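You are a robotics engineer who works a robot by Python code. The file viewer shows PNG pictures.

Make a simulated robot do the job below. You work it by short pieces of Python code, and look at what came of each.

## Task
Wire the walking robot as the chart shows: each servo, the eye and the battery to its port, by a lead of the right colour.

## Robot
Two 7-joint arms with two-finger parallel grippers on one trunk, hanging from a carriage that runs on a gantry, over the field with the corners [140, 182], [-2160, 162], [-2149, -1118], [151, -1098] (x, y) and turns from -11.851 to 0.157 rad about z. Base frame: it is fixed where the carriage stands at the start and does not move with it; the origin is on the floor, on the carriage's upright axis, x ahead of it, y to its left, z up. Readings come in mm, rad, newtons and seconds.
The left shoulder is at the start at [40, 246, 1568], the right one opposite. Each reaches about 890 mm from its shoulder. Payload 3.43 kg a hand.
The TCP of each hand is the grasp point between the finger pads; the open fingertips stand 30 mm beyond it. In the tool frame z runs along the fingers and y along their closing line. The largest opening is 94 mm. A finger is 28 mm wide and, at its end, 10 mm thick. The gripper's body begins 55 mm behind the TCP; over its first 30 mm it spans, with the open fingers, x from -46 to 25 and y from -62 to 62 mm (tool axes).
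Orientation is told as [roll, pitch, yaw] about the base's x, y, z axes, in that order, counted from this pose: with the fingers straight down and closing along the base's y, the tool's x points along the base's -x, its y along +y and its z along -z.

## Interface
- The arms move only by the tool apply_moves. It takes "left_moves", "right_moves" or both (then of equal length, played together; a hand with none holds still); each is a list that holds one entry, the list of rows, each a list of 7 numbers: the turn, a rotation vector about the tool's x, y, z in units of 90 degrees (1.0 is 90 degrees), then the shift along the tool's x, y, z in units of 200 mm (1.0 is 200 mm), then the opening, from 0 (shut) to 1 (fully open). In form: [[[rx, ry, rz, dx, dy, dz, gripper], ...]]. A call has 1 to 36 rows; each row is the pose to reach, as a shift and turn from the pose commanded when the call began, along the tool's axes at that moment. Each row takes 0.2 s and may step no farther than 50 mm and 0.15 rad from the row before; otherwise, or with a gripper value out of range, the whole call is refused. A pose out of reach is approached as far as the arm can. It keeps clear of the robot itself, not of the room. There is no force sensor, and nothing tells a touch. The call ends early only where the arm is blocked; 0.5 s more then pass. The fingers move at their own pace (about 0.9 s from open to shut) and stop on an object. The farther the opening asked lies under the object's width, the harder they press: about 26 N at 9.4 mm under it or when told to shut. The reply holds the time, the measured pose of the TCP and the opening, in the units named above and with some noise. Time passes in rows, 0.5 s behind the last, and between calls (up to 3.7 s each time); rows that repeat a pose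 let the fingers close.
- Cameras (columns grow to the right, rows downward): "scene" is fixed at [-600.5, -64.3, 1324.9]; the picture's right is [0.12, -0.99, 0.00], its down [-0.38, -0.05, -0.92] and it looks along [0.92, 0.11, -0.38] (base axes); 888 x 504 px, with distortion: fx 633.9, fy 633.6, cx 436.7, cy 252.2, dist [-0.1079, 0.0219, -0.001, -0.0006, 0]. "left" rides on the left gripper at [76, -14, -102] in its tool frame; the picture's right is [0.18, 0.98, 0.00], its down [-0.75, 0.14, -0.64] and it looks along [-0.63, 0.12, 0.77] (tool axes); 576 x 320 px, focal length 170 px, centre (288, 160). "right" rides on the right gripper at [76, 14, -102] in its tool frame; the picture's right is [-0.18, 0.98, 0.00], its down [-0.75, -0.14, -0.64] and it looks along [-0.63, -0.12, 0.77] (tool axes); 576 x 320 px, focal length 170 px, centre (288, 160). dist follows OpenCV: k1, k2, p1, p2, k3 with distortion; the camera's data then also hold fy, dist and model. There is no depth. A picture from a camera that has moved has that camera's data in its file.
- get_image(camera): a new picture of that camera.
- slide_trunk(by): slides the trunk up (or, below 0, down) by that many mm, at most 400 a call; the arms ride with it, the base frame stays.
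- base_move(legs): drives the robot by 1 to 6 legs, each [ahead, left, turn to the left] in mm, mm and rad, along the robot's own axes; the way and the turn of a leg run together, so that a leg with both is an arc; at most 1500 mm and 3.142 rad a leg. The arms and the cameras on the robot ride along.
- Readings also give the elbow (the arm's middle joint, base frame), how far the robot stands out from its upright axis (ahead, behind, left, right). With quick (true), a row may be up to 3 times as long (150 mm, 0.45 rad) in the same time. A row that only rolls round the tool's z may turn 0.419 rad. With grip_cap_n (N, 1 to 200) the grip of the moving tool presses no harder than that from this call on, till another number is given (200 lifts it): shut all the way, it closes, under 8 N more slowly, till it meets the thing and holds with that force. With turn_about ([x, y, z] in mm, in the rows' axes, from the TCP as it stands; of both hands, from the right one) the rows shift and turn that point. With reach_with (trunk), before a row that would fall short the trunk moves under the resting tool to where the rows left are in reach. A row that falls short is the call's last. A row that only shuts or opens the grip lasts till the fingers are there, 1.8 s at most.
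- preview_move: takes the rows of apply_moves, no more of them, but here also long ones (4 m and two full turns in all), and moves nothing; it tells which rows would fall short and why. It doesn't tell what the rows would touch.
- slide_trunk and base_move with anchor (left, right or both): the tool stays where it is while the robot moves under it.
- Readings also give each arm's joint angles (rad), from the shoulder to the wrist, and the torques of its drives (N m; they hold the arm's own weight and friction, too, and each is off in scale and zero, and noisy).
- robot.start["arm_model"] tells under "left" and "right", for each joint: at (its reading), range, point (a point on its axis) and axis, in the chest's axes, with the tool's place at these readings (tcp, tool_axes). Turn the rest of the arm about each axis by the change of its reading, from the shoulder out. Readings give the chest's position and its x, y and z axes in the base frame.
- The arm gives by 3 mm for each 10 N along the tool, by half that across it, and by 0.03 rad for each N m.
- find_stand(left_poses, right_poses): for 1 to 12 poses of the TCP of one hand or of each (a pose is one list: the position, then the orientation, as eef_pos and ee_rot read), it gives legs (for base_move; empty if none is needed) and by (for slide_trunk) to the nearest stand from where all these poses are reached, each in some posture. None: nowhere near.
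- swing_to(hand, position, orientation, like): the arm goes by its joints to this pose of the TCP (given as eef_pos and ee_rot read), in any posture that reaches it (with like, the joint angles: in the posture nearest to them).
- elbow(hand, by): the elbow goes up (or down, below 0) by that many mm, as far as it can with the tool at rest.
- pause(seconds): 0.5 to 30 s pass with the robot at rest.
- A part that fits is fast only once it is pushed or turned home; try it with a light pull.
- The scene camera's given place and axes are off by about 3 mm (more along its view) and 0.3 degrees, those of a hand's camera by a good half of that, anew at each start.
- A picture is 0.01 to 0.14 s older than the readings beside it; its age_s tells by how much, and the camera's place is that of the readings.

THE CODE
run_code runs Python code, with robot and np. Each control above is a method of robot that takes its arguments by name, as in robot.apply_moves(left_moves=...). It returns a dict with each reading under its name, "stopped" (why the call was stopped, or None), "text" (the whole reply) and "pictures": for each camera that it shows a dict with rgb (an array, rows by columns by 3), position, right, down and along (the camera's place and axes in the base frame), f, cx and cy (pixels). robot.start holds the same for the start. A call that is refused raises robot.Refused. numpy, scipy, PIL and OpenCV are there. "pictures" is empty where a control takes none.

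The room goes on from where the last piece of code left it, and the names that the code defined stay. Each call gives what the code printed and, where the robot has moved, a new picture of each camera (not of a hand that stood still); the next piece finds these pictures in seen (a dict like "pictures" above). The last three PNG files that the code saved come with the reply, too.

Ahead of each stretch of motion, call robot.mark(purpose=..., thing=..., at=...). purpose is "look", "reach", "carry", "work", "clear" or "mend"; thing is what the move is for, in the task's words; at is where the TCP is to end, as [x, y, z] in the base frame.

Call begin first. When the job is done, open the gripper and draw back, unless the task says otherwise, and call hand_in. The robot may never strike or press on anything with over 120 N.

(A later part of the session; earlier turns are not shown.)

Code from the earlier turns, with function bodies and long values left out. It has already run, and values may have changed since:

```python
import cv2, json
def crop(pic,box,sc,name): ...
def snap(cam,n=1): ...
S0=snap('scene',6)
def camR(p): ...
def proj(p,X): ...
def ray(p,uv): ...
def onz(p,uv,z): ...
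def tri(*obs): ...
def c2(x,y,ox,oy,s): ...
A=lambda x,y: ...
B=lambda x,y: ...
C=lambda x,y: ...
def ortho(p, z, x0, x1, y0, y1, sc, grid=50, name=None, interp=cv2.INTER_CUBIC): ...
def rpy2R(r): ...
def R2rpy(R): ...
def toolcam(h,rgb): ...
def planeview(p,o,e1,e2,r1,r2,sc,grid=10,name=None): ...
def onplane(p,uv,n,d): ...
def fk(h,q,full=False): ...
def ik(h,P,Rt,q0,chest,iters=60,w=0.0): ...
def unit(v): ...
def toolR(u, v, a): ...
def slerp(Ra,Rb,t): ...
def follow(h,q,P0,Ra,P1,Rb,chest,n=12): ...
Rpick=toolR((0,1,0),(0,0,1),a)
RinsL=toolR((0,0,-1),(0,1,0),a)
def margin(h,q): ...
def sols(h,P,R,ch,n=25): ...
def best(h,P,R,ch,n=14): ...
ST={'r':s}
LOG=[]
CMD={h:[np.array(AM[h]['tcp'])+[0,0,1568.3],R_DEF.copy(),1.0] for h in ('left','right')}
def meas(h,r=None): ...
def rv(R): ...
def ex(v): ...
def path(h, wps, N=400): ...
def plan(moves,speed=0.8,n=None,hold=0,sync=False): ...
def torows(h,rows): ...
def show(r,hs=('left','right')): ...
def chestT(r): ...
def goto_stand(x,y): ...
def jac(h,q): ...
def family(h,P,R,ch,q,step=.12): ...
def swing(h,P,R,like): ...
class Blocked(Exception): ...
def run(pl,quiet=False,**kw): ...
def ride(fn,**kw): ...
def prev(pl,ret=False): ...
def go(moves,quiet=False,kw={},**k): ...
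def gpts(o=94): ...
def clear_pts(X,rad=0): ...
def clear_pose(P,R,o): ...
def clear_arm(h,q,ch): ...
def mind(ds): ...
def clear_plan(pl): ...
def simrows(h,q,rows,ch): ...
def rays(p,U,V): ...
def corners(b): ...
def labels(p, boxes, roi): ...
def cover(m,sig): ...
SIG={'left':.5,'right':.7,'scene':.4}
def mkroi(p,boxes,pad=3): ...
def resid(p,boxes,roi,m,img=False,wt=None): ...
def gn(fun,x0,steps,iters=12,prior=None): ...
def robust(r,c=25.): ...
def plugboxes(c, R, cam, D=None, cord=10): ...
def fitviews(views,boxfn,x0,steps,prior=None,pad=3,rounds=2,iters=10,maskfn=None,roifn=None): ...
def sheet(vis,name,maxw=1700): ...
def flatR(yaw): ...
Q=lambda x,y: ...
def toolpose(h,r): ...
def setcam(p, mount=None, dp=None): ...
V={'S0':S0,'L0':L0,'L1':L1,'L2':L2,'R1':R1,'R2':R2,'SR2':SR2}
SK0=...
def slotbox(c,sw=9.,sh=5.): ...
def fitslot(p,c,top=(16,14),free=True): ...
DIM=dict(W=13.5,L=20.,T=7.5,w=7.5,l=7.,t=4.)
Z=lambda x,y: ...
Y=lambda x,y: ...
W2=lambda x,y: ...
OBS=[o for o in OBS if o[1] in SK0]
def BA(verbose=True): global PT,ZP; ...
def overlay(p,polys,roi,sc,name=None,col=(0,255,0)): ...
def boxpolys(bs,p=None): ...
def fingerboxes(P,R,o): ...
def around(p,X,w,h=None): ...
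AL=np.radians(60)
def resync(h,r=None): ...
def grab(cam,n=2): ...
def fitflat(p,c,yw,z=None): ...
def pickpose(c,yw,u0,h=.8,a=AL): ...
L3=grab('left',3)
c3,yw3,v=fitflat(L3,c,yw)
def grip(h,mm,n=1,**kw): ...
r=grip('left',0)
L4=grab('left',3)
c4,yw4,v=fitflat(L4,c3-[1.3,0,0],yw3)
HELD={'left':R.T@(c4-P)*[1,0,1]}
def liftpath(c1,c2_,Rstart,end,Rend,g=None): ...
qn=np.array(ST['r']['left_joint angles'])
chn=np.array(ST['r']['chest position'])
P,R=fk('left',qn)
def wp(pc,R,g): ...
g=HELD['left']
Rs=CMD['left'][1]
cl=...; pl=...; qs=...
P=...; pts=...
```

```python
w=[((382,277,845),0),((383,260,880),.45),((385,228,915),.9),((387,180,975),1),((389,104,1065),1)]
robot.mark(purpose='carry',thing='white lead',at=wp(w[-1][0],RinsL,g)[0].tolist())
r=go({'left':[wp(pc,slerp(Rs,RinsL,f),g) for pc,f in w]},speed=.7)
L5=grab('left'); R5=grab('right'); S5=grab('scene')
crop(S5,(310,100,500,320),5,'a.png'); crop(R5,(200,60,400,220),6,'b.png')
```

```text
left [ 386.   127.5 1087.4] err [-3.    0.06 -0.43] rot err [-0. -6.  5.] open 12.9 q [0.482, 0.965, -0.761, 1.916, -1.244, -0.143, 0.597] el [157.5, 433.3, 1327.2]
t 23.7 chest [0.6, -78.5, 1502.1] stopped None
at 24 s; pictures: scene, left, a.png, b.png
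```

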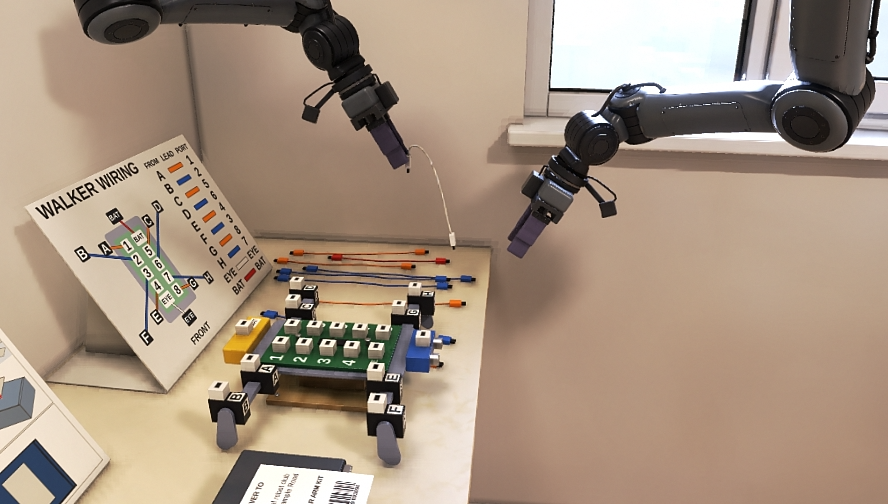

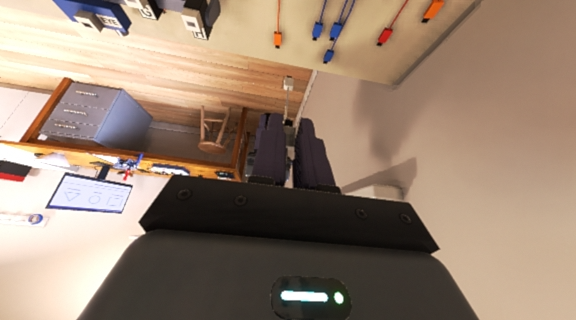

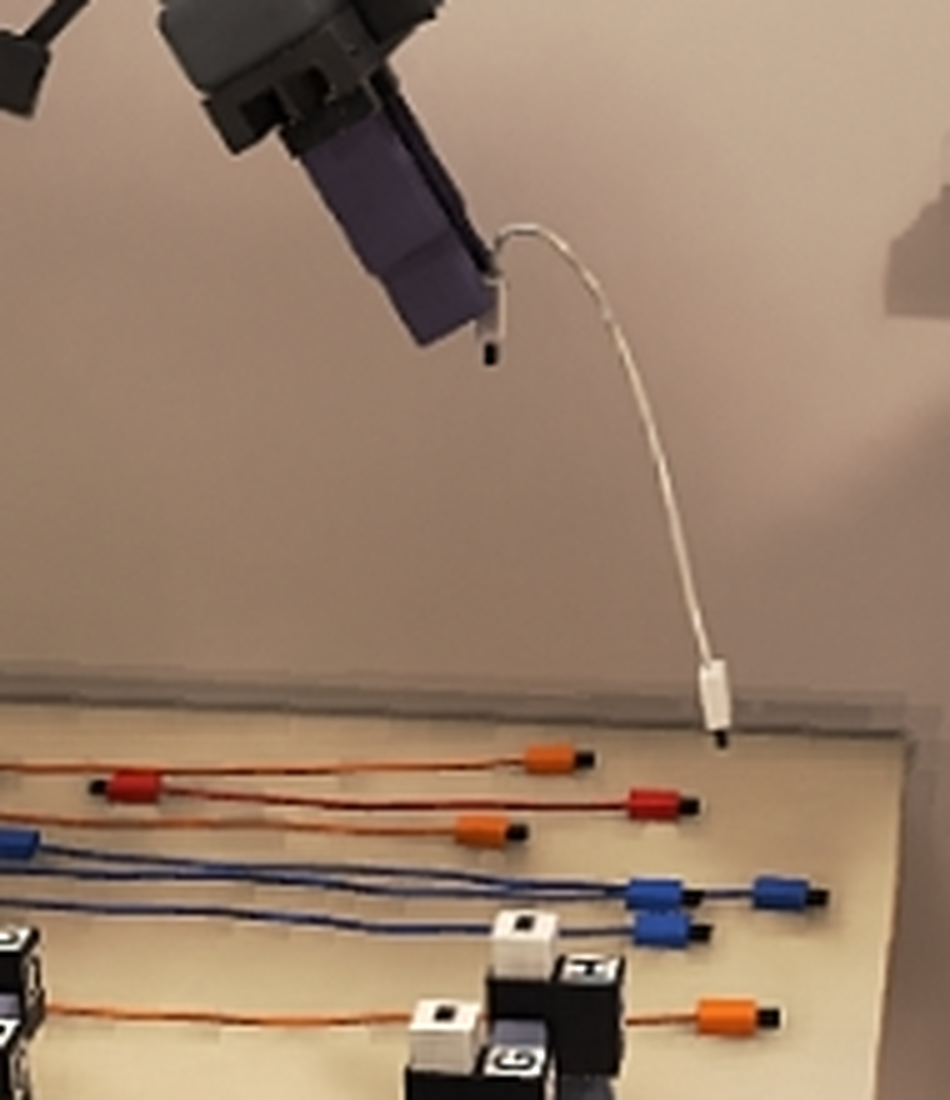

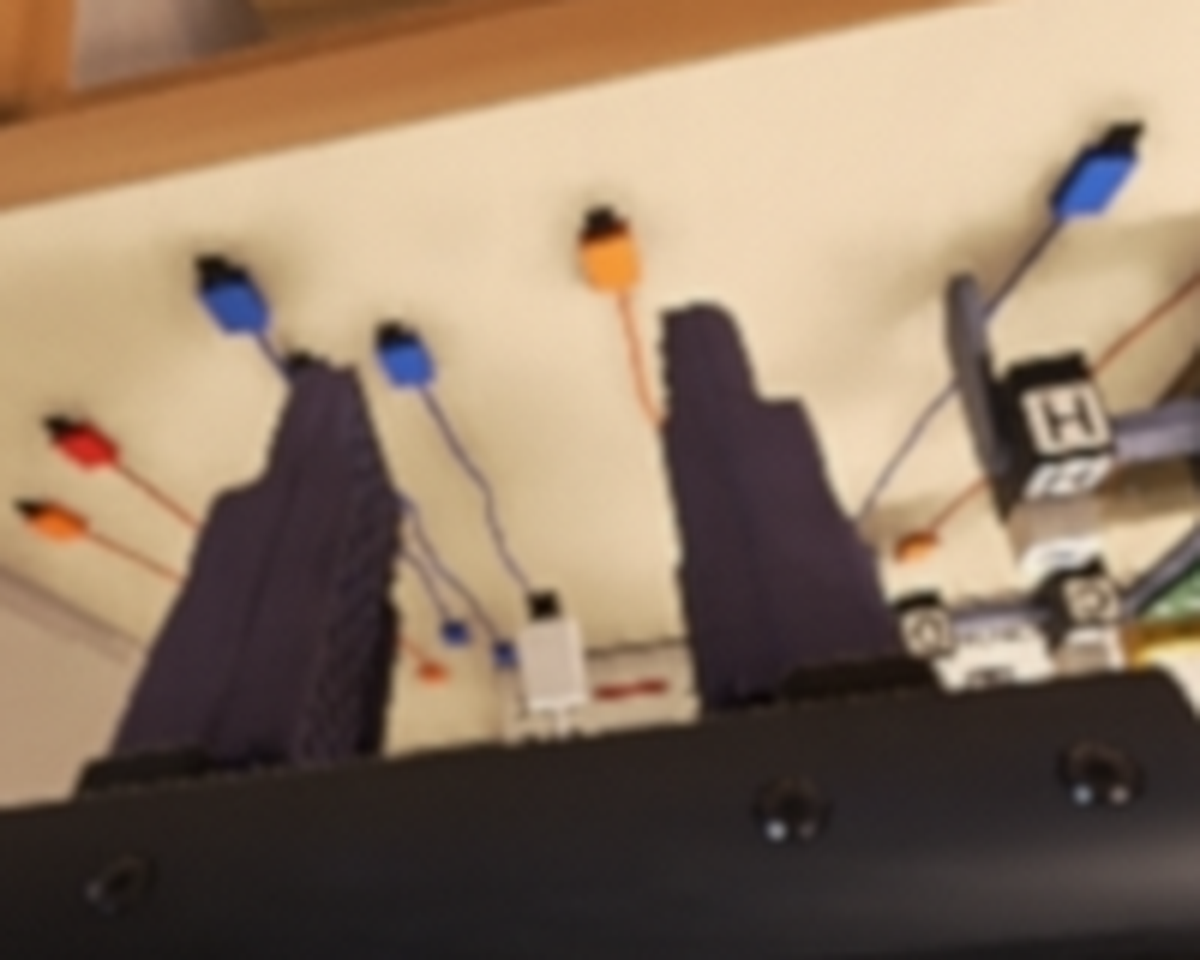

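```python
def fingerfull(P,R,o):
    B=[]
    for sy in (-1,1):
        B+=[(P+R@[0,sy*(o/2+5.6),16.3],R,np.array([13.8,5,13.3]),'f'),(P+R@[0,sy*(o/2+9),-26],R,np.array([15.5,9,29.5]),'f')]
    return B
def zsortmask(p,roi,occ,depth_c,dil=.15):
    # pixels hidden by occluder boxes that lie in front of the point depth_c
    x0,y0,x1,y1=roi; U,Vv=np.meshgrid(np.arange(x0*3,x1*3)/3+1/6,np.arange(y0*3,y1*3)/3+1/6); d=rays(p,U,Vv)@camR(p); hit=np.zeros(U.shape,bool)
    dmax=(depth_c-p['position'])@p['along']
    for c,R,hs,*_ in occ:
        o=R.T@(p['position']-c); dl=d@R; dl[np.abs(dl)<1e-9]=1e-9; t1=(-hs-o)/dl; t2=(hs-o)/dl; tn=np.minimum(t1,t2).max(-1); tf=np.maximum(t1,t2).min(-1)
        hit|=(tn<tf)&(tn>0)&(tn<dmax+30)
    a=cv2.GaussianBlur(hit.astype(np.float32),(0,0),3*SIG[p['cam']]); return cv2.resize(a,(x1-x0,y1-y0),interpolation=cv2.INTER_AREA)<dil
def plugR(u,v):
    u=unit(u); v=unit(np.array(v,float)-u*(u@v)); return np.stack([np.cross(u,v),u,v],1)
def fitfree(views,c,R,occ=None,rotsd=(.3,.3,.3),pad=2):
    def bf(x,p): return plugboxes(x[:3],R@ex(x[3:]),p['position'],cord=5)
    mf=(lambda p,roi:zsortmask(p,roi,occ,c)) if occ else None
    x,sd,e,v=fitviews(views,bf,[*c,0,0,0],[.4,.4,.4,.03,.06,.03],prior=lambda x:x[3:]/rotsd*15,pad=pad,rounds=3,iters=8,maskfn=mf)
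    return x[:3],R@ex(x[3:]),sd,v
X,e=tri((S5,c2(715,695,310,100,5)),(R5,Q(553,665)+[10,0]),(L5,(288,84))); print(X,e)
cp,Rp,sd,v=fitfree([S5,R5,L5],X,plugR((0,-.2,-1),(0,-1,0))); print(cp,sd); print(Rp)
vis=v
P,R=L5['tp']; Rin=toolR((0,0,-1),(0,1,0),AL).T@plugR((0,0,-1),(0,1,0)); RIN=Rin
def fitheld(views,h,g0,th0=0.,pad=2,ysd=.5):
    P,R=toolpose(h,ST['r']); o=ST['r'][h+'_opening']; occ=fingerfull(P,R,o)
    def bf(x,p): return plugboxes(P+R@x[:3],R@ex([0,x[3],0])@RIN,p['position'],cord=0)
    x,sd,e,v=fitviews(views,bf,[*g0,th0],[.3,.3,.3,.03],prior=lambda x:np.array([x[1]/ysd*10,(x[3]-th0)/.1*10]),pad=pad,rounds=3,iters=8,maskfn=lambda p,roi:zsortmask(p,roi,occ,P+R@g0))
    return x,sd,v
x,sd,v=fitheld([S5,L5],'left',HELD['left']); print(x,sd,HELD['left']); sheet(vis+v,'a.png')
overlay(S5,boxpolys(fingerfull(P,R,13),S5),around(S5,P+R@[0,0,20],25),18,'b.png');
```

```text
[389.02  29.54 931.46] [array([-0.2,  0.5]), array([0.4, 0.2]), array([0.4, 0.6])]
[389.64  27.22 931.69] [0.11 0.12 0.09 0.01 0.02 0.01]
[[-1.    0.02 -0.06]
 [ 0.06 -0.07 -1.  ]
 [-0.02 -1.    0.07]]
[-9.24  0.11 32.27  0.03] [0.14 0.1  0.17 0.01] [-8.89  0.   31.5 ]
at 24 s; pictures: a.png, b.png
```

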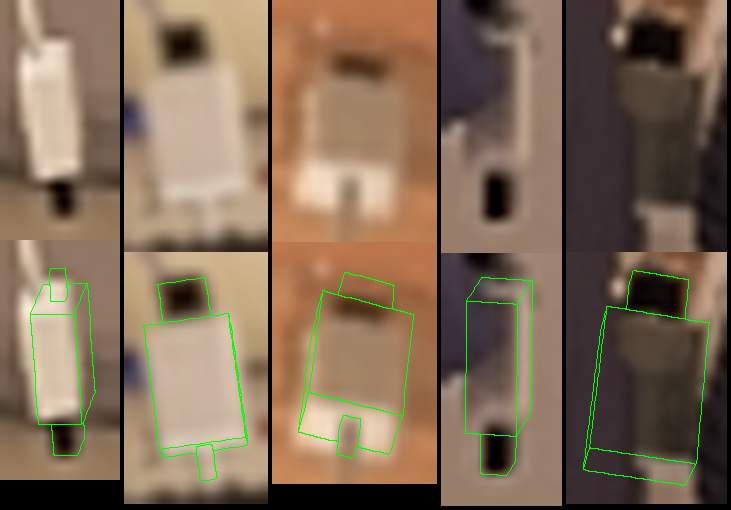

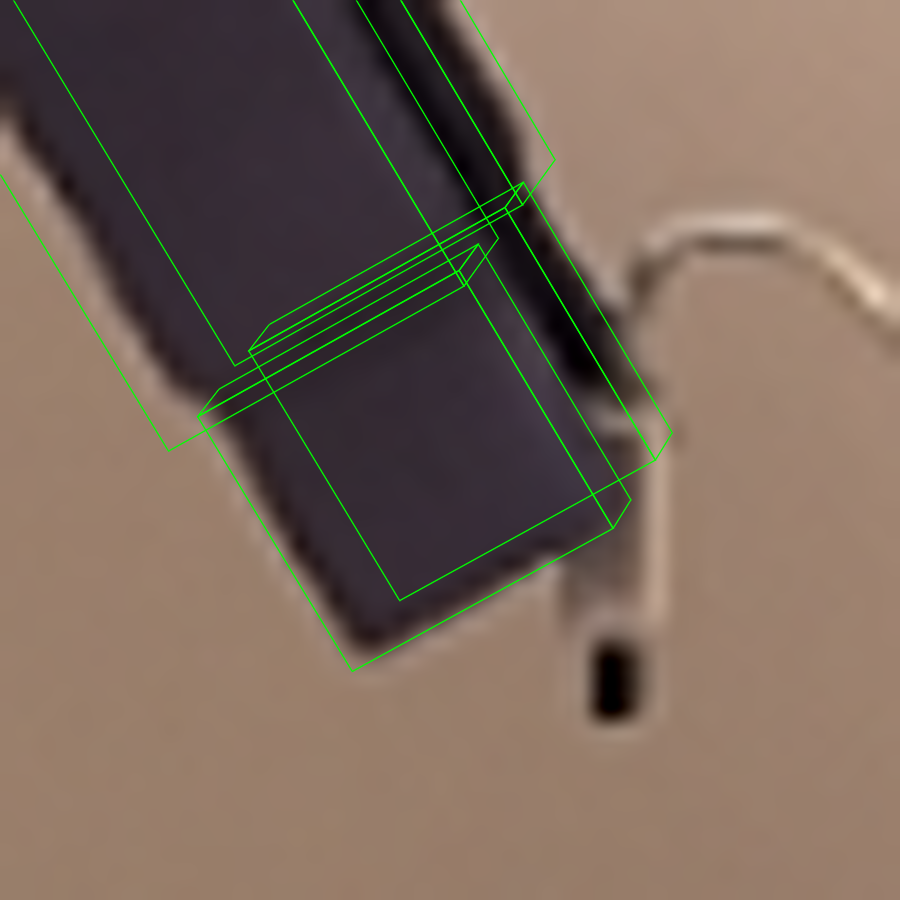

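```python
HELD['left']=np.array([-9.1,0.1,32.0]); HTH={'left':0.015,'right':0.}
def airpose(cp,Rp,u0=-2.5,v0=-4.):
    u,v=Rp[:,1],Rp[:,2]; R=toolR(u,v,AL); c1=cp+u0*u+(v0-DIM['T']/2)*v
    return c1-R@[-14,0,30],R
cp,Rp,sd,v=fitfree([S5,R5],X,plugR((0,-.1,-1),(0,-1,0)),rotsd=(.2,.1,.2)); print(cp,sd,Rp)
P,R=airpose(cp,Rp); resync('right'); print(P)
robot.mark(purpose='reach',thing='white lead, second plug',at=P.tolist())
r=go({'right':[(P+[0,-35,3],R,34),(P,R,34)]},speed=.5)
R6=grab('right'); S6=grab('scene'); P,R=R6['tp']; occ=fingerfull(P,R,r['right_opening'])
cp2,Rp2,sd,v2=fitfree([S6,R6],cp,Rp,occ,rotsd=(.05,.1,.1)); print(cp2,sd,Rp2); print('in tool',R.T@(cp2-P),'wanted',airpose(cp2,Rp2)[0]-P)
sheet(v+v2+[overlay(R6,[],around(R6,P+R@[0,0,20],50,35),7),overlay(S6,[],around(S6,P+R@[0,0,20],30),8)],'a.png')
```

```text
[389.99  29.14 931.  ] [0.14 0.13 0.1  0.01 0.02 0.01] [[-1.    0.01  0.04]
 [-0.04 -0.15 -0.99]
 [-0.   -0.99  0.15]]
[390.55  13.26 955.17]
right [388.9  13.2 955.6] err [-1.65 -0.06  0.43] rot err [-1.  1.  0.] open 34.5 q [0.543, 0.082, -1.023, 1.234, -1.073, -0.747, 0.435] el [228.7, -326.2, 1222.2]
t 26.2 chest [0.5, -78.6, 1502.1] stopped None
[388.29  39.91 924.73] [0.1  0.26 0.21 0.03 0.01 0.01] [[-0.99  0.01 -0.12]
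 [ 0.1  -0.38 -0.92]
 [-0.06 -0.92  0.38]]
in tool [-12.95  -0.28  38.05] wanted [-3.3  16.32 -3.58]
at 26 s; pictures: scene, right, a.png
```

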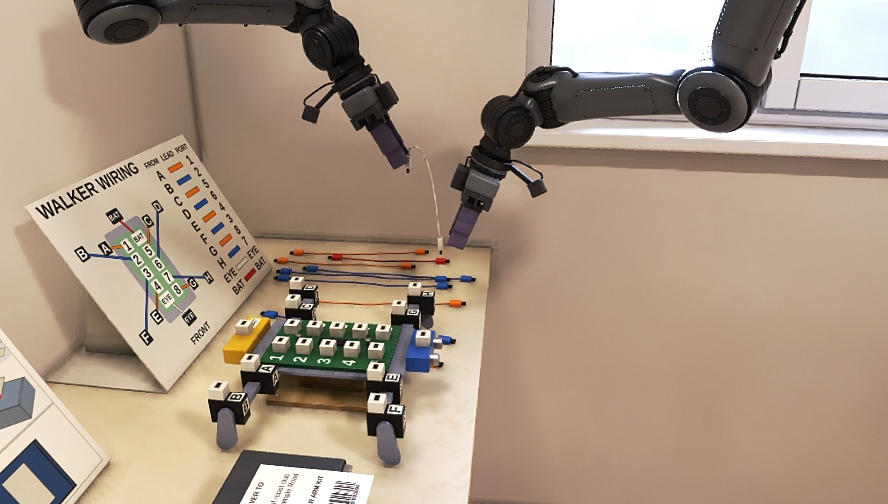

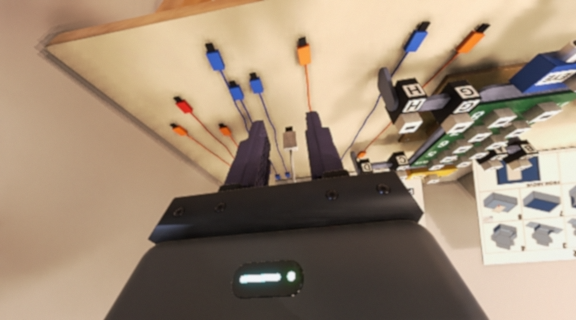

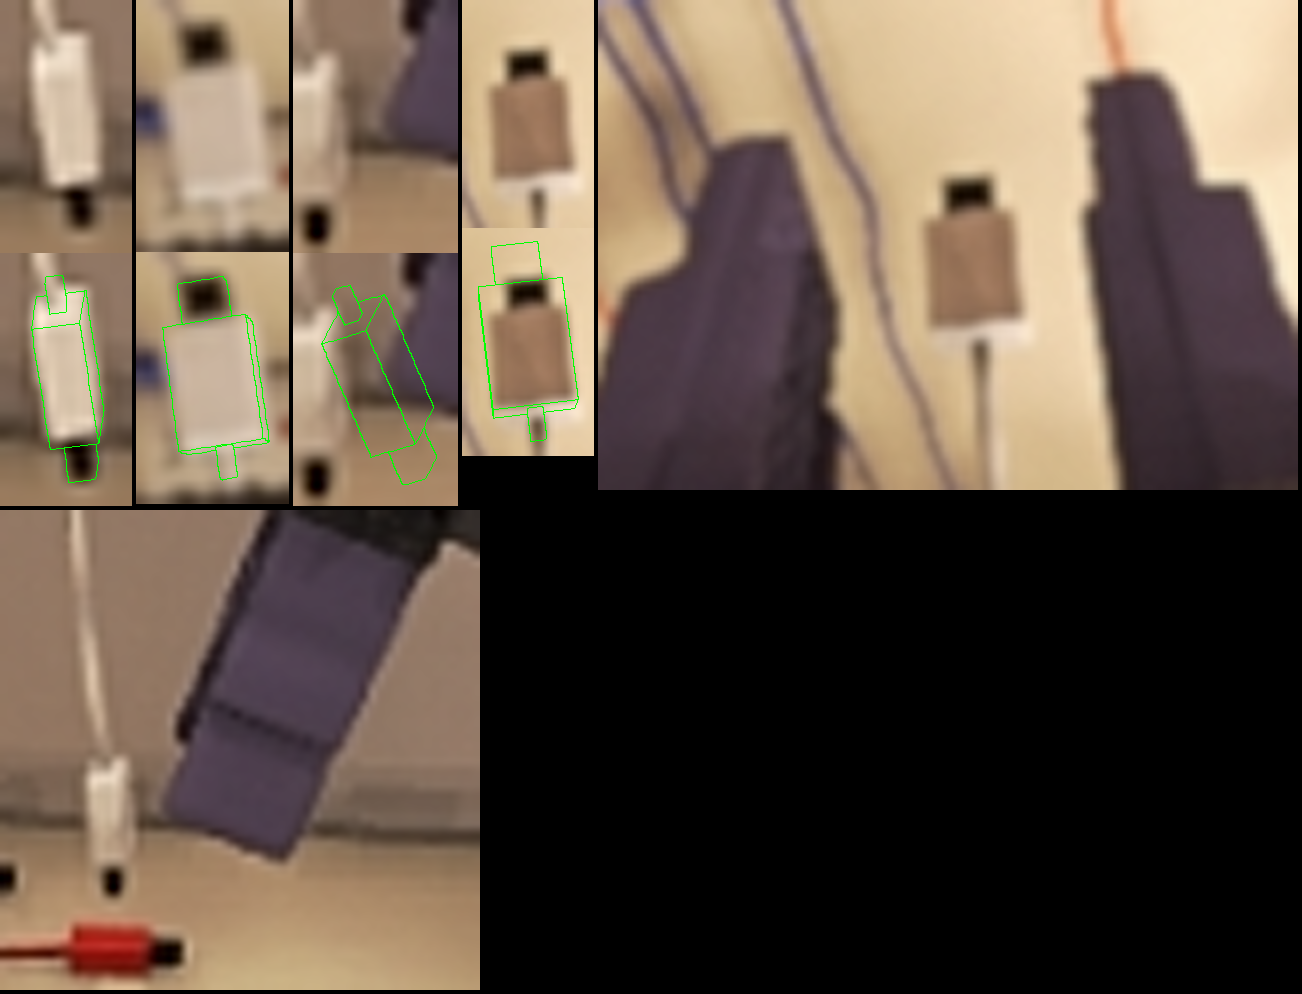

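```python
def wait(sec):
    r=robot.pause(seconds=sec); ST['r']=r; LOG.append((r,{k:list(CMD[k]) for k in CMD})); return r
ims=[]; roi=(415,200,475,270)
def one(cam):
    p=robot.get_image(camera=cam)['pictures'][cam]; p=dict(p); p['cam']=cam; p['r']=ST['r']; return setcam(p)
for i in range(3):
    p=one('scene'); print(p['age_s']); ims.append(overlay(p,[],roi,4))
for i in range(2):
    r=wait(0.5); print(r['t']); p=one('scene'); ims.append(overlay(p,[],roi,4))
sheet(ims,'a.png')
```

```text
0.041
0.041
0.041
28.2
28.7
at 29 s; pictures: scene, a.png
```

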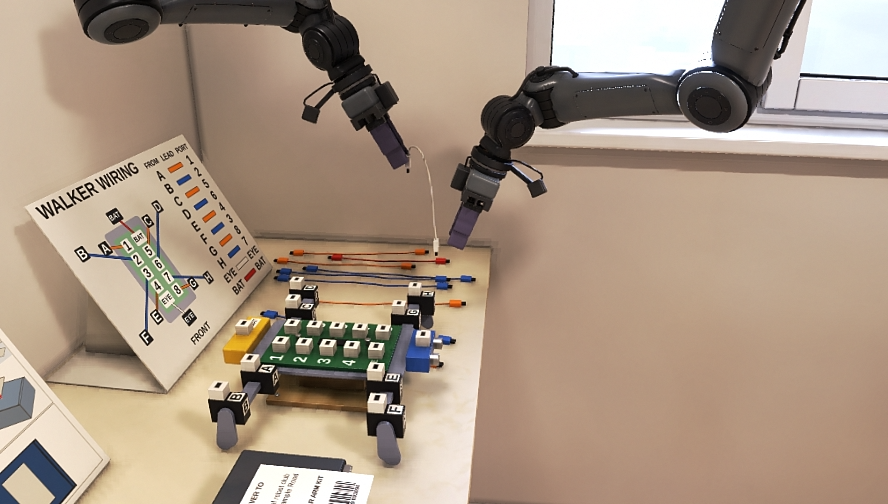

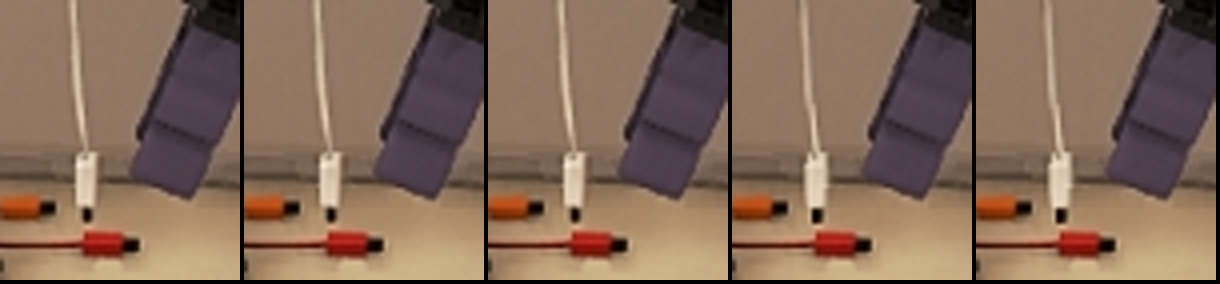

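```python
R6=grab('right'); S6=grab('scene'); P,R=R6['tp']; occ=fingerfull(P,R,ST['r']['right_opening'])
def hangfind(S,Hc,x0,uvS):
    return onplane(S,uvS,(1,0,0),x0)
c0=hangfind(S6,R6,389,(436,246)); print(c0,proj(R6,c0))
cp,Rp,sd,v=fitfree([S6,R6],c0,plugR((0,0,-1),(0,-1,0)),occ,rotsd=(.05,.05,.05)); print(cp,sd,Rp); sheet(v,'a.png')
```

```text
[389.    58.22 918.22] [[290.09 143.77]]
[388.3   57.53 918.38] [0.08 0.13 0.11 0.01 0.02 0.01] [[-1.   -0.03  0.  ]
 [ 0.   -0.01 -1.  ]
 [ 0.03 -1.    0.01]]
at 29 s; pictures: a.png
```

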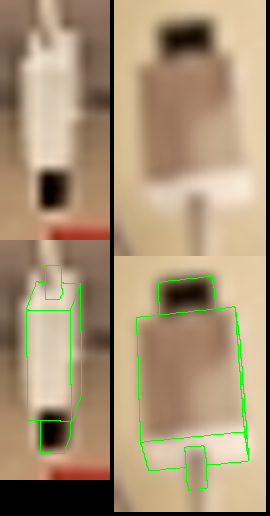

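```python
Rp=plugR((0.01,0,-1),(0,-1,0)); P,R=airpose(cp,Rp); resync('right')
robot.mark(purpose='reach',thing='white lead, second plug',at=P.tolist())
r=go({'right':[(P,R,28)]},speed=.4)
R7=grab('right'); S7=grab('scene'); P,R=R7['tp']; occ=fingerfull(P,R,r['right_opening'])
print('in tool',R.T@(cp-P),'wanted',airpose(cp,Rp)[0]-P)
pb=boxpolys(plugboxes(cp,Rp,R7['position']),R7)
sheet([overlay(R7,pb,around(R7,P+R@[0,0,20],50,35),7),overlay(S7,pb,around(S7,P+R@[0,0,20],30),8)],'a.png')
```

```text
right [389.   38.4 939.6] err [ 0.91  0.24 -0.26] rot err [-3. -1.  8.] open 28.5 q [0.494, 0.087, -1.031, 1.196, -0.888, -0.606, 0.304] el [213.4, -327.5, 1209.9]
t 30.0 chest [0.6, -78.5, 1502.1] stopped None
in tool [-5.96  1.02 27.88] wanted [-1.12 -0.33  0.26]
at 30 s; pictures: scene, right, a.png
```

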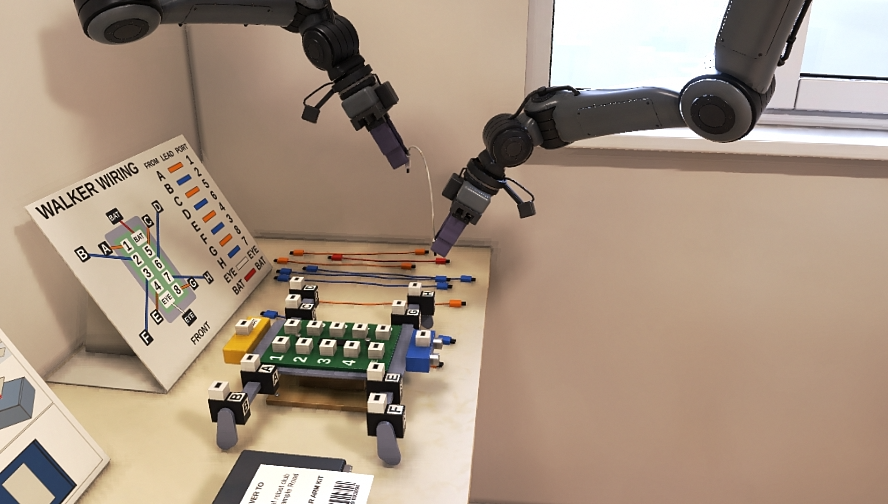

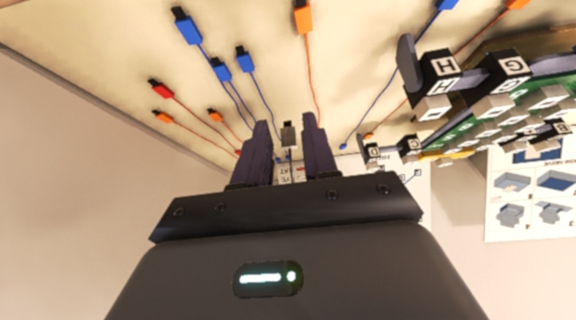

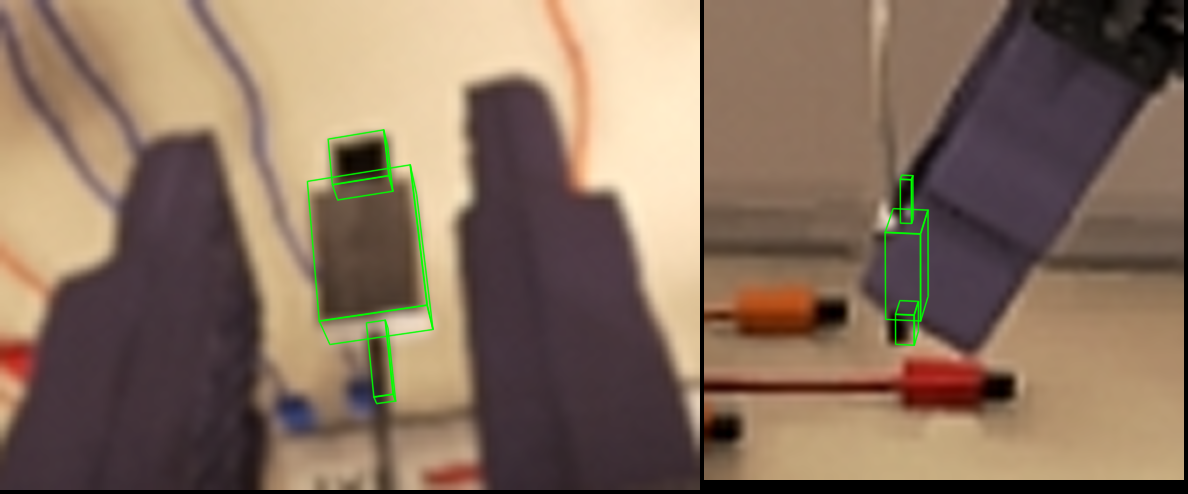

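```python
r=grip('right',0); print(r['right_opening'],r['t'])
R8=grab('right',3); S8=grab('scene',3); P,R=R8['tp']
x,sd,v=fitheld([S8,R8],'right',np.array([-6.5,0,29])); print(x,sd)
HELD['right']=x[:3]; HTH['right']=x[3]
sheet(v+[overlay(R8,[],around(R8,P+R@[0,0,20],50,35),7),overlay(S8,[],around(S8,P+R@[0,0,20],30),8)],'a.png')
```

```text
13.0 31.0
[-8.14  0.35 29.62 -0.02] [0.16 0.12 0.23 0.01]
at 31 s; pictures: scene, right, a.png
```

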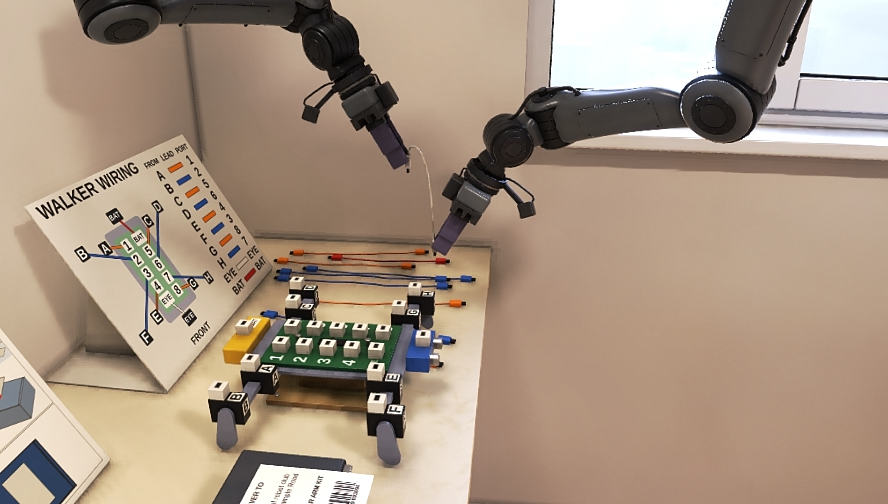

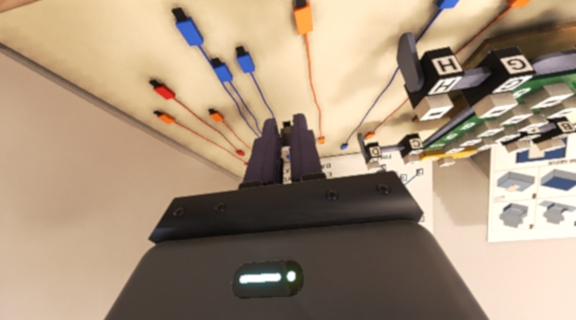

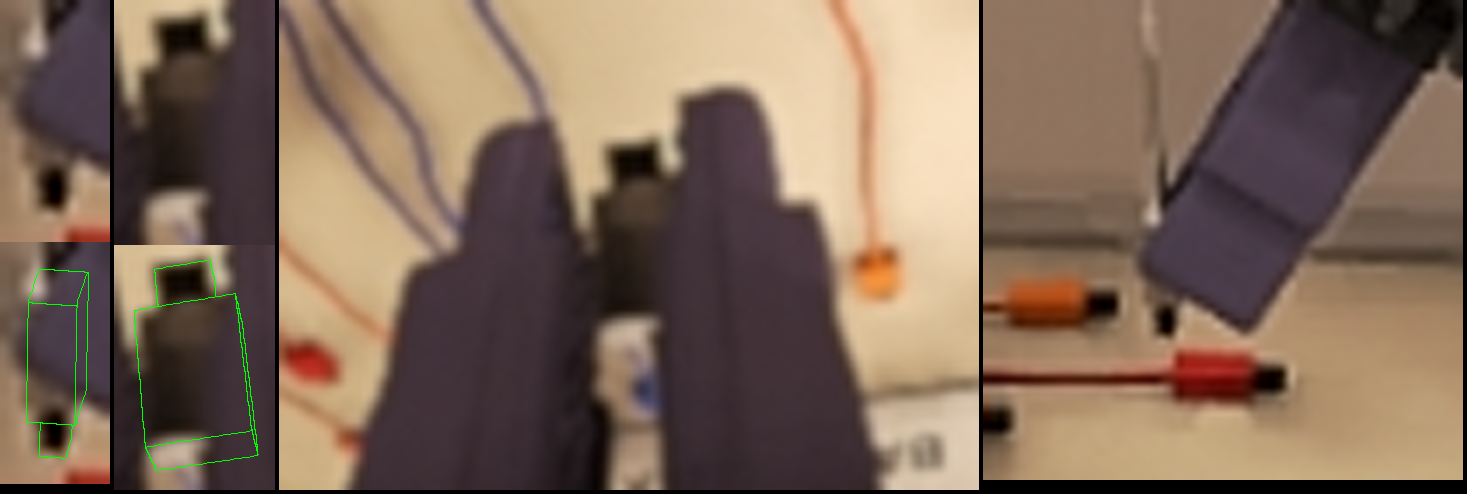

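```python
PT['eye']=onplane(S0,proj(S0,PT['eye'])[0],(1,0,0),106.5); PT['bat']=onplane(S0,proj(S0,PT['bat'])[0],(1,0,0),105.5); print(PT['eye'],PT['bat'])
WY=0.0055
def insR(h):
    v=flatR(WY)@np.array([0,1 if h=='left' else -1,0.]); return plugR((0,0,-1),v)@(ex([0,HTH[h],0])@RIN).T
def tcpfor(h,pc,R=None):
    R=insR(h) if R is None else R; return np.array(pc,float)-R@HELD[h],R
def plugpos(h,pose=None):
    P,R=pose or toolpose(h,ST['r']); return P+R@HELD[h]
resync('left'); resync('right')
robot.mark(purpose='carry',thing='white lead',at=tcpfor('left',(82,125,975))[0].tolist())
r=go({'left':[tcpfor('left',(375,130,975))],'right':[tcpfor('right',(396,25,975))]},speed=.5)
r=goto_stand(-290,-78.5)
```

```text
[106.5   40.47 909.22] [105.5  286.32 908.88]
left [376.3 151.9 998.6] err [ 1.53 -2.32  0.8 ] rot err [ 5. -2. -5.] open 12.9 q [0.363, 0.942, -0.815, 1.71, -1.073, -0.129, 0.337] el [139.2, 426.4, 1306.2]
right [395.2   4.6 998.3] err [-1.27  1.    1.27] rot err [1. 4. 4.] open 13.0 q [0.515, 0.168, -0.937, 1.4, -1.124, -0.668, 0.499] el [221.6, -357.3, 1218.8]
t 32.7 chest [0.6, -78.6, 1502.1] stopped None
left [ 81.1 153.4 999.1] err [ 0.18 -1.59  0.6 ] rot err [ 5. -2. -4.] open 12.9 q [0.363, 0.942, -0.817, 1.71, -1.073, -0.129, 0.337] el [-155.7, 430.2, 1305.3]
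right [102.    5.  998.7] err [-0.85  0.61  0.97] rot err [1. 4. 4.] open 13.0 q [0.517, 0.168, -0.937, 1.4, -1.126, -0.668, 0.501] el [-70.4, -356.8, 1216.6]
t 35.0 chest [-292.9, -78.4, 1502.8] stopped None
[[1.0, -0.0018, -0.0001], [0.0018, 1.0, 0.0], [0.0001, 0.0, 1.0]]
at 35 s; pictures: scene, right, left
```

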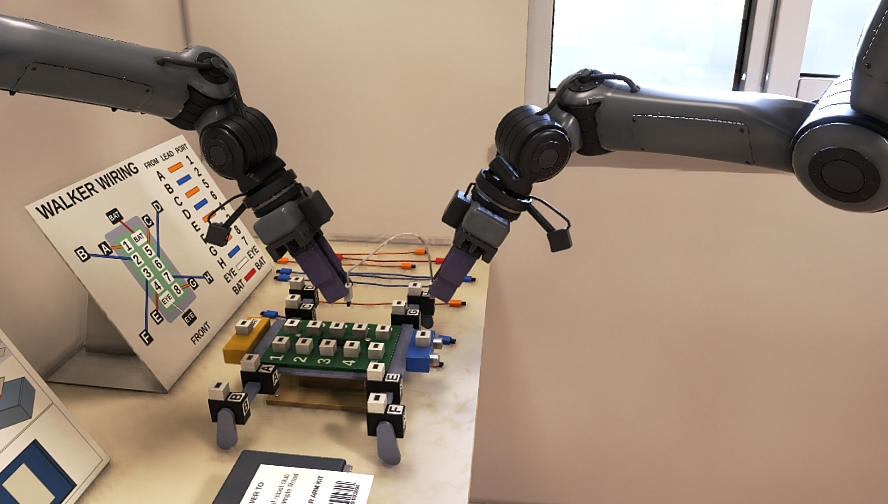

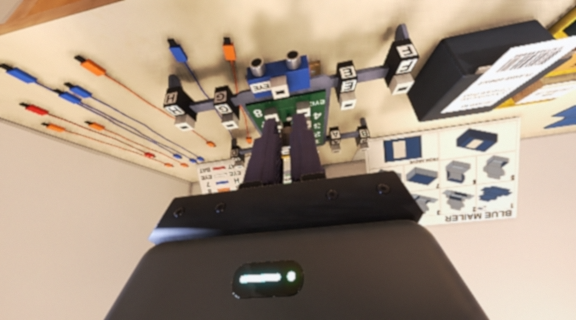

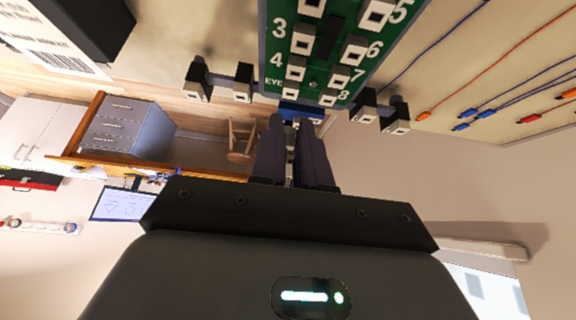

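```python
L9=grab('left',3); R9=grab('right',3); S9=grab('scene',3)
# how the cameras blur: try gamma and sigma on clean plugs
def resid(p,boxes,roi,m,img=False,wt=None):
    x0,y0,x1,y1=roi; lab,names=labels(p,boxes,roi); sig=SIG[p['cam']]; G=GAM[p['cam']]
    cs=[cover(lab==k,sig) for k in names.values()]; bg=1-np.sum(cs,0)
    yy,xx=np.mgrid[0:y1-y0,0:x1-x0]; xx=(xx-xx.mean())/10; yy=(yy-yy.mean())/10
    A=np.stack(cs+[bg,bg*xx,bg*yy],-1); I=p['rgb'][y0:y1,x0:x1].astype(float); Am=A[m]; Im=I[m]; Il=255*((Im+5)/255)**G
    co=np.zeros((A.shape[-1],3))
    for ch in range(3):
        w=((Im[:,ch]+45)/255)**(2*(1-G)); w/=w.mean(); Aw=Am*w[:,None]; pri=np.zeros(A.shape[-1]); pri[:-2]=Il[:,ch].mean()
        co[:,ch]=np.linalg.solve(Aw.T@Am+.02*np.eye(A.shape[-1]),Aw.T@Il[:,ch]+.02*pri)
    inv=lambda v:255*(np.maximum(v,0.01)/255)**(1/G)-5
    if img: return np.clip(inv(A@co),0,255)*m[...,None],I
    return inv(Am@co)-Im
GAM={'left':1.,'right':1.,'scene':1.}
for p,k,yw in [(R7,'o3R',np.pi),(L3,'b4L',-.13),(S0,'o3R',np.pi)]:
    c=PT[k]; cam=p['cam']; s0=SIG[cam]
    for G in (1.,1.6,2.2):
      for sg in ((.6,.8,1.) if cam=='right' else (.25,.45,.65)):
        GAM[cam]=G; SIG[cam]=sg
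        def bf(x,p): return plugboxes(np.array([x[0],x[1],824.05]),flatR(x[2]),p['position'],dict(W=x[3],L=x[4],T=x[5],w=x[6],l=x[7],t=x[8]))
        x,sd,e,v=fitviews([p],bf,[c[0],c[1],yw,13.5,20,7.5,7.5,7,4],[.3,.3,.03,.4,.4,.4,.4,.4,.4],prior=lambda x:(x[3:]-[13.5,20,7.5,7.5,7,4])*15,pad=3,rounds=1,iters=8); print(cam,G,sg,x,round(e,2))
    GAM[cam]=1.; SIG[cam]=s0
```

```text
right 1.0 0.6 [362.15  21.3    3.24  12.95  19.47   5.99   8.79   7.03   0.98] 8.37
right 1.0 0.8 [362.16  21.35   3.24  13.03  19.54   5.83   8.85   6.95   1.16] 8.05
right 1.0 1.0 [362.18  21.46   3.24  13.1   19.69   5.4    9.05   7.01   1.48] 7.86
right 1.6 0.6 [362.12  21.23   3.23  13.04  19.49   6.31   8.99   6.98   1.35] 8.32
right 1.6 0.8 [362.11  21.26   3.23  13.15  19.53   6.15   8.99   6.97   1.61] 7.99
right 1.6 1.0 [362.11  21.46   3.23  13.22  19.68   5.56   9.26   7.06   1.85] 7.79
right 2.2 0.6 [362.08  21.11   3.23  13.1   19.47   6.66   9.29   7.17   1.65] 8.44
right 2.2 0.8 [362.08  21.17   3.23  13.18  19.51   6.51   9.35   7.02   1.91] 8.13
right 2.2 1.0 [362.06  21.26   3.23  13.25  19.57   6.29   9.58   7.01   2.42] 7.99
left 1.0 0.25 [282.51 323.34  -0.14  13.01  19.97   7.14   7.6    7.13   3.12] 12.89
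left 1.0 0.45 [282.57 323.28  -0.13  12.99  19.99   7.29   7.45   7.13   3.39] 12.41
left 1.0 0.65 [282.59 323.32  -0.13  13.02  20.16   7.23   7.48   6.98   3.52] 12.19
left 1.6 0.25 [282.49 323.3   -0.14  13.05  19.91   7.23   7.62   7.23   3.42] 12.86
left 1.6 0.45 [282.54 323.24  -0.14  13.06  19.9    7.34   7.68   7.33   3.58] 12.3
left 1.6 0.65 [282.58 323.18  -0.14  13.07  19.95   7.54   7.66   7.35   3.87] 12.04
left 2.2 0.25 [282.53 323.23  -0.14  13.08  19.84   7.42   7.72   7.4    3.67] 12.98
left 2.2 0.45 [282.53 323.15  -0.14  13.09  19.8    7.55   7.79   7.52   3.84] 12.37
left 2.2 0.65 [282.57 323.05  -0.14  13.08  19.85   7.81   7.84   7.59   4.29] 12.2
scene 1.0 0.25 [360.8   21.44   3.25  13.42  20.49   7.68   7.59   7.44   4.39] 10.71
scene 1.0 0.45 [360.84  21.52   3.27  14.19  20.42   7.5    7.66   7.68   3.73] 10.38
scene 1.0 0.65 [360.75  21.45   3.26  14.62  20.47   7.28   7.07   7.5    3.61] 10.56
scene 1.6 0.25 [360.92  21.87   3.27  14.09  20.83   7.79   7.6    8.13   4.1 ] 10.61
scene 1.6 0.45 [360.84  21.98   3.27  14.82  20.92   7.55   7.4    8.22   4.36] 10.52
scene 1.6 0.65 [360.69  21.79   3.27  14.82  20.95   7.86   7.99   7.83   3.98] 10.78
scene 2.2 0.25 [360.87  22.08   3.28  14.14  20.77   7.95   8.15   8.65   4.01] 10.87
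scene 2.2 0.45 [360.71  22.13   3.27  15.15  21.11   7.9    7.04   8.21   5.04] 10.79
scene 2.2 0.65 [360.74  22.07   3.27  15.1   21.38   8.21   8.58   8.15   4.8 ] 11.1
at 35 s; pictures: none, as the robot has not moved
```

```python
DIM=dict(W=13.,L=20.,T=7.2,w=8.,l=7.2,t=3.5); GAM={'left':1.3,'right':1.3,'scene':1.}; SIG={'left':.55,'right':.9,'scene':.4}
YAW=WY
def fitslot2(p,c,top=(16.5,14),mask=None):
    c=np.array(c,float); x=c[:2].copy()
    bf=lambda x:slotbox([x[0],x[1],c[2]],10.,5.1)
    for k in range(2):
        tb=slotbox([x[0],x[1],c[2]],*top); roi,_=mkroi(p,tb,3); m=cover(labels(p,tb,roi)[0]>0,.2)>.5
        if mask is not None: m&=mask(p,roi)
        if m.sum()<12: return None
        x,sd,e=gn(lambda x:robust(resid(p,bf(x),roi,m),50),x,[.3,.3],6)
    a,I=resid(p,bf(x),roi,m,True); g=a.mean(2)[m]; con=g.max()-g.min()
    big=overlay(p,[corners(b[0])[[0,2,6,4]] for b in (bf(x),slotbox([x[0],x[1],c[2]],*top))],roi,max(3,int(130/(roi[2]-roi[0]))))
    return np.array([x[0],x[1],c[2]]),e,con,big
def gripboxes(P,R,o): return fingerfull(P,R,o)+[(P+R@[-10,0,-95],R,np.array([36,62,41.]),'b')]
def alloc(r):
    return sum([gripboxes(*toolpose(h,r),r[h+'_opening']) for h in ('left','right')],[])
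def seeslots(vn,p,keys,add=True,maxd=3.):
    occ=alloc(p['r']); vis=[]; H,W=p['rgb'].shape[:2]
    for k in keys:
        c=PT[k]; u=proj(p,c)[0]
        if (c-p['position'])@p['along']<30 or not(10<u[0]<W-10 and 7<u[1]<H-7): continue
        roi=(int(u[0])-3,int(u[1])-2,int(u[0])+4,int(u[1])+3)
        if not zsortmask(p,roi,occ,c-30*p['along']).all(): continue
        o=fitslot2(p,c,mask=lambda p,roi:zsortmask(p,roi,occ,c-30*p['along']))
        if o is None: continue
        c1,e,con,big=o; ok=con>35 and e<.16*con and np.linalg.norm(c1-c)<maxd
        print(vn,k,c1-c,round(e,1),round(con),ok); cv2.putText(big,k+('' if ok else ' X'),(2,12),0,.45,(255,0,0),1); vis.append(big)
        if ok and add: OBS.append((vn,k,proj(p,c1)[0],{'left':.2,'right':.3,'scene':.15}[p['cam']]))
    if add: V[vn]=p
    return vis
vis=seeslots('L9',L9,SK0,maxd=5)+seeslots('R9',R9,SK0,maxd=5); sheet(vis,'a.png',1400)
BA(); print({k:PT[k].round(1).tolist() for k in SK0})
```

```text
L9 E [0.48 0.42 0.  ] 8.5 187 True
L9 F [0.02 0.32 0.  ] 6.9 142 True
L9 G [1.02 0.53 0.  ] 8.6 167 True
L9 H [1.21 0.59 0.  ] 8.4 156 True
L9 3 [0.76 0.88 0.  ] 7.4 165 True
L9 4 [0.83 0.83 0.  ] 6.4 189 True
L9 EYE [0.96 0.78 0.  ] 7.8 193 True
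L9 5 [0.76 1.04 0.  ] 9.1 184 True
L9 6 [1.28 1.01 0.  ] 6.9 186 True
L9 7 [1.17 1.   0.  ] 6.0 188 True
L9 8 [0.94 0.69 0.  ] 7.1 183 True
R9 A [-0.72 -1.06  0.  ] 2.2 48 True
R9 B [-0.72  0.93  0.  ] 2.5 45 True
R9 E [ 0.41 -0.47  0.  ] 8.7 127 True
R9 F [ 0.09 -0.28  0.  ] 9.6 141 True
R9 G [-0.3  -0.86  0.  ] 8.3 124 True
R9 H [-0.96 -0.85  0.  ] 8.4 132 True
R9 eye [ 0.9 -0.7  0. ] 8.9 179 True
R9 BAT [0.56 2.73 0.  ] 9.9 125 True
S0 rms 0.05 None []
L0 rms 0.07 [ 0.31  0.42 -0.2   0.39  0.11 -0.04] []
L1 rms 0.08 [ 0.36 -0.16  0.09 -0.07 -0.58  0.53] []
L2 rms 0.03 [-0.14  0.03  0.3   0.14  0.06 -0.02] []
R1 rms 0.13 [-0.04 -0.01 -0.01 -0.05  0.07  0.  ] []
R2 rms 0.11 [-0.19 -0.04  0.13  0.11  0.14  0.25] []
L9 rms 0.03 [-0.25 -0.23 -0.37  0.03 -0.07 -0.23] []
R9 rms 0.19 [ 0.03 -0.    0.08 -0.31 -0.33 -0.08] []
mount {'left': array([-2.34, -0.77,  2.4 , -0.64, -1.5 , -0.48]), 'right': array([-0.25,  1.18, -1.17, -0.37,  0.69, -1.35]), 'scene': array([-4.73, -0.19, -1.11,  0.76,  0.87,  2.34])} sd [0.47 0.48 0.49 1.32 1.38 1.31 0.7  0.71 0.68 1.52 1.61 1.28 1.38 1.31 1.25 1.01 0.95 1.3 ]
z plug/servo/board [823.78 908.57 900.62] [0.66 0.52 0.53]
{'A': [22.3, 243.8, 908.6], 'B': [-39.6, 257.3, 908.6], 'E': [23.5, 86.0, 908.6], 'F': [-38.2, 71.4, 908.6], 'C': [189.8, 245.2, 908.6], 'D': [251.5, 259.8, 908.5], 'G': [191.1, 87.4, 908.5], 'H': [253.1, 74.0, 908.6], 'bat': [111.8, 289.5, 905.0], 'eye': [107.8, 40.8, 908.4], '1': [82.2, 226.4, 900.6], '2': [82.5, 194.3, 900.6], '3': [82.7, 162.4, 900.6], '4': [82.9, 130.4, 900.6], 'EYE': [83.2, 98.5, 900.6], 'BAT': [129.9, 226.8, 900.6], '5': [130.3, 194.8, 900.6], '6': [130.5, 162.8, 900.6], '7': [130.8, 130.9, 900.7], '8': [131.1, 98.9, 900.6]}
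at 35 s; pictures: a.png
```

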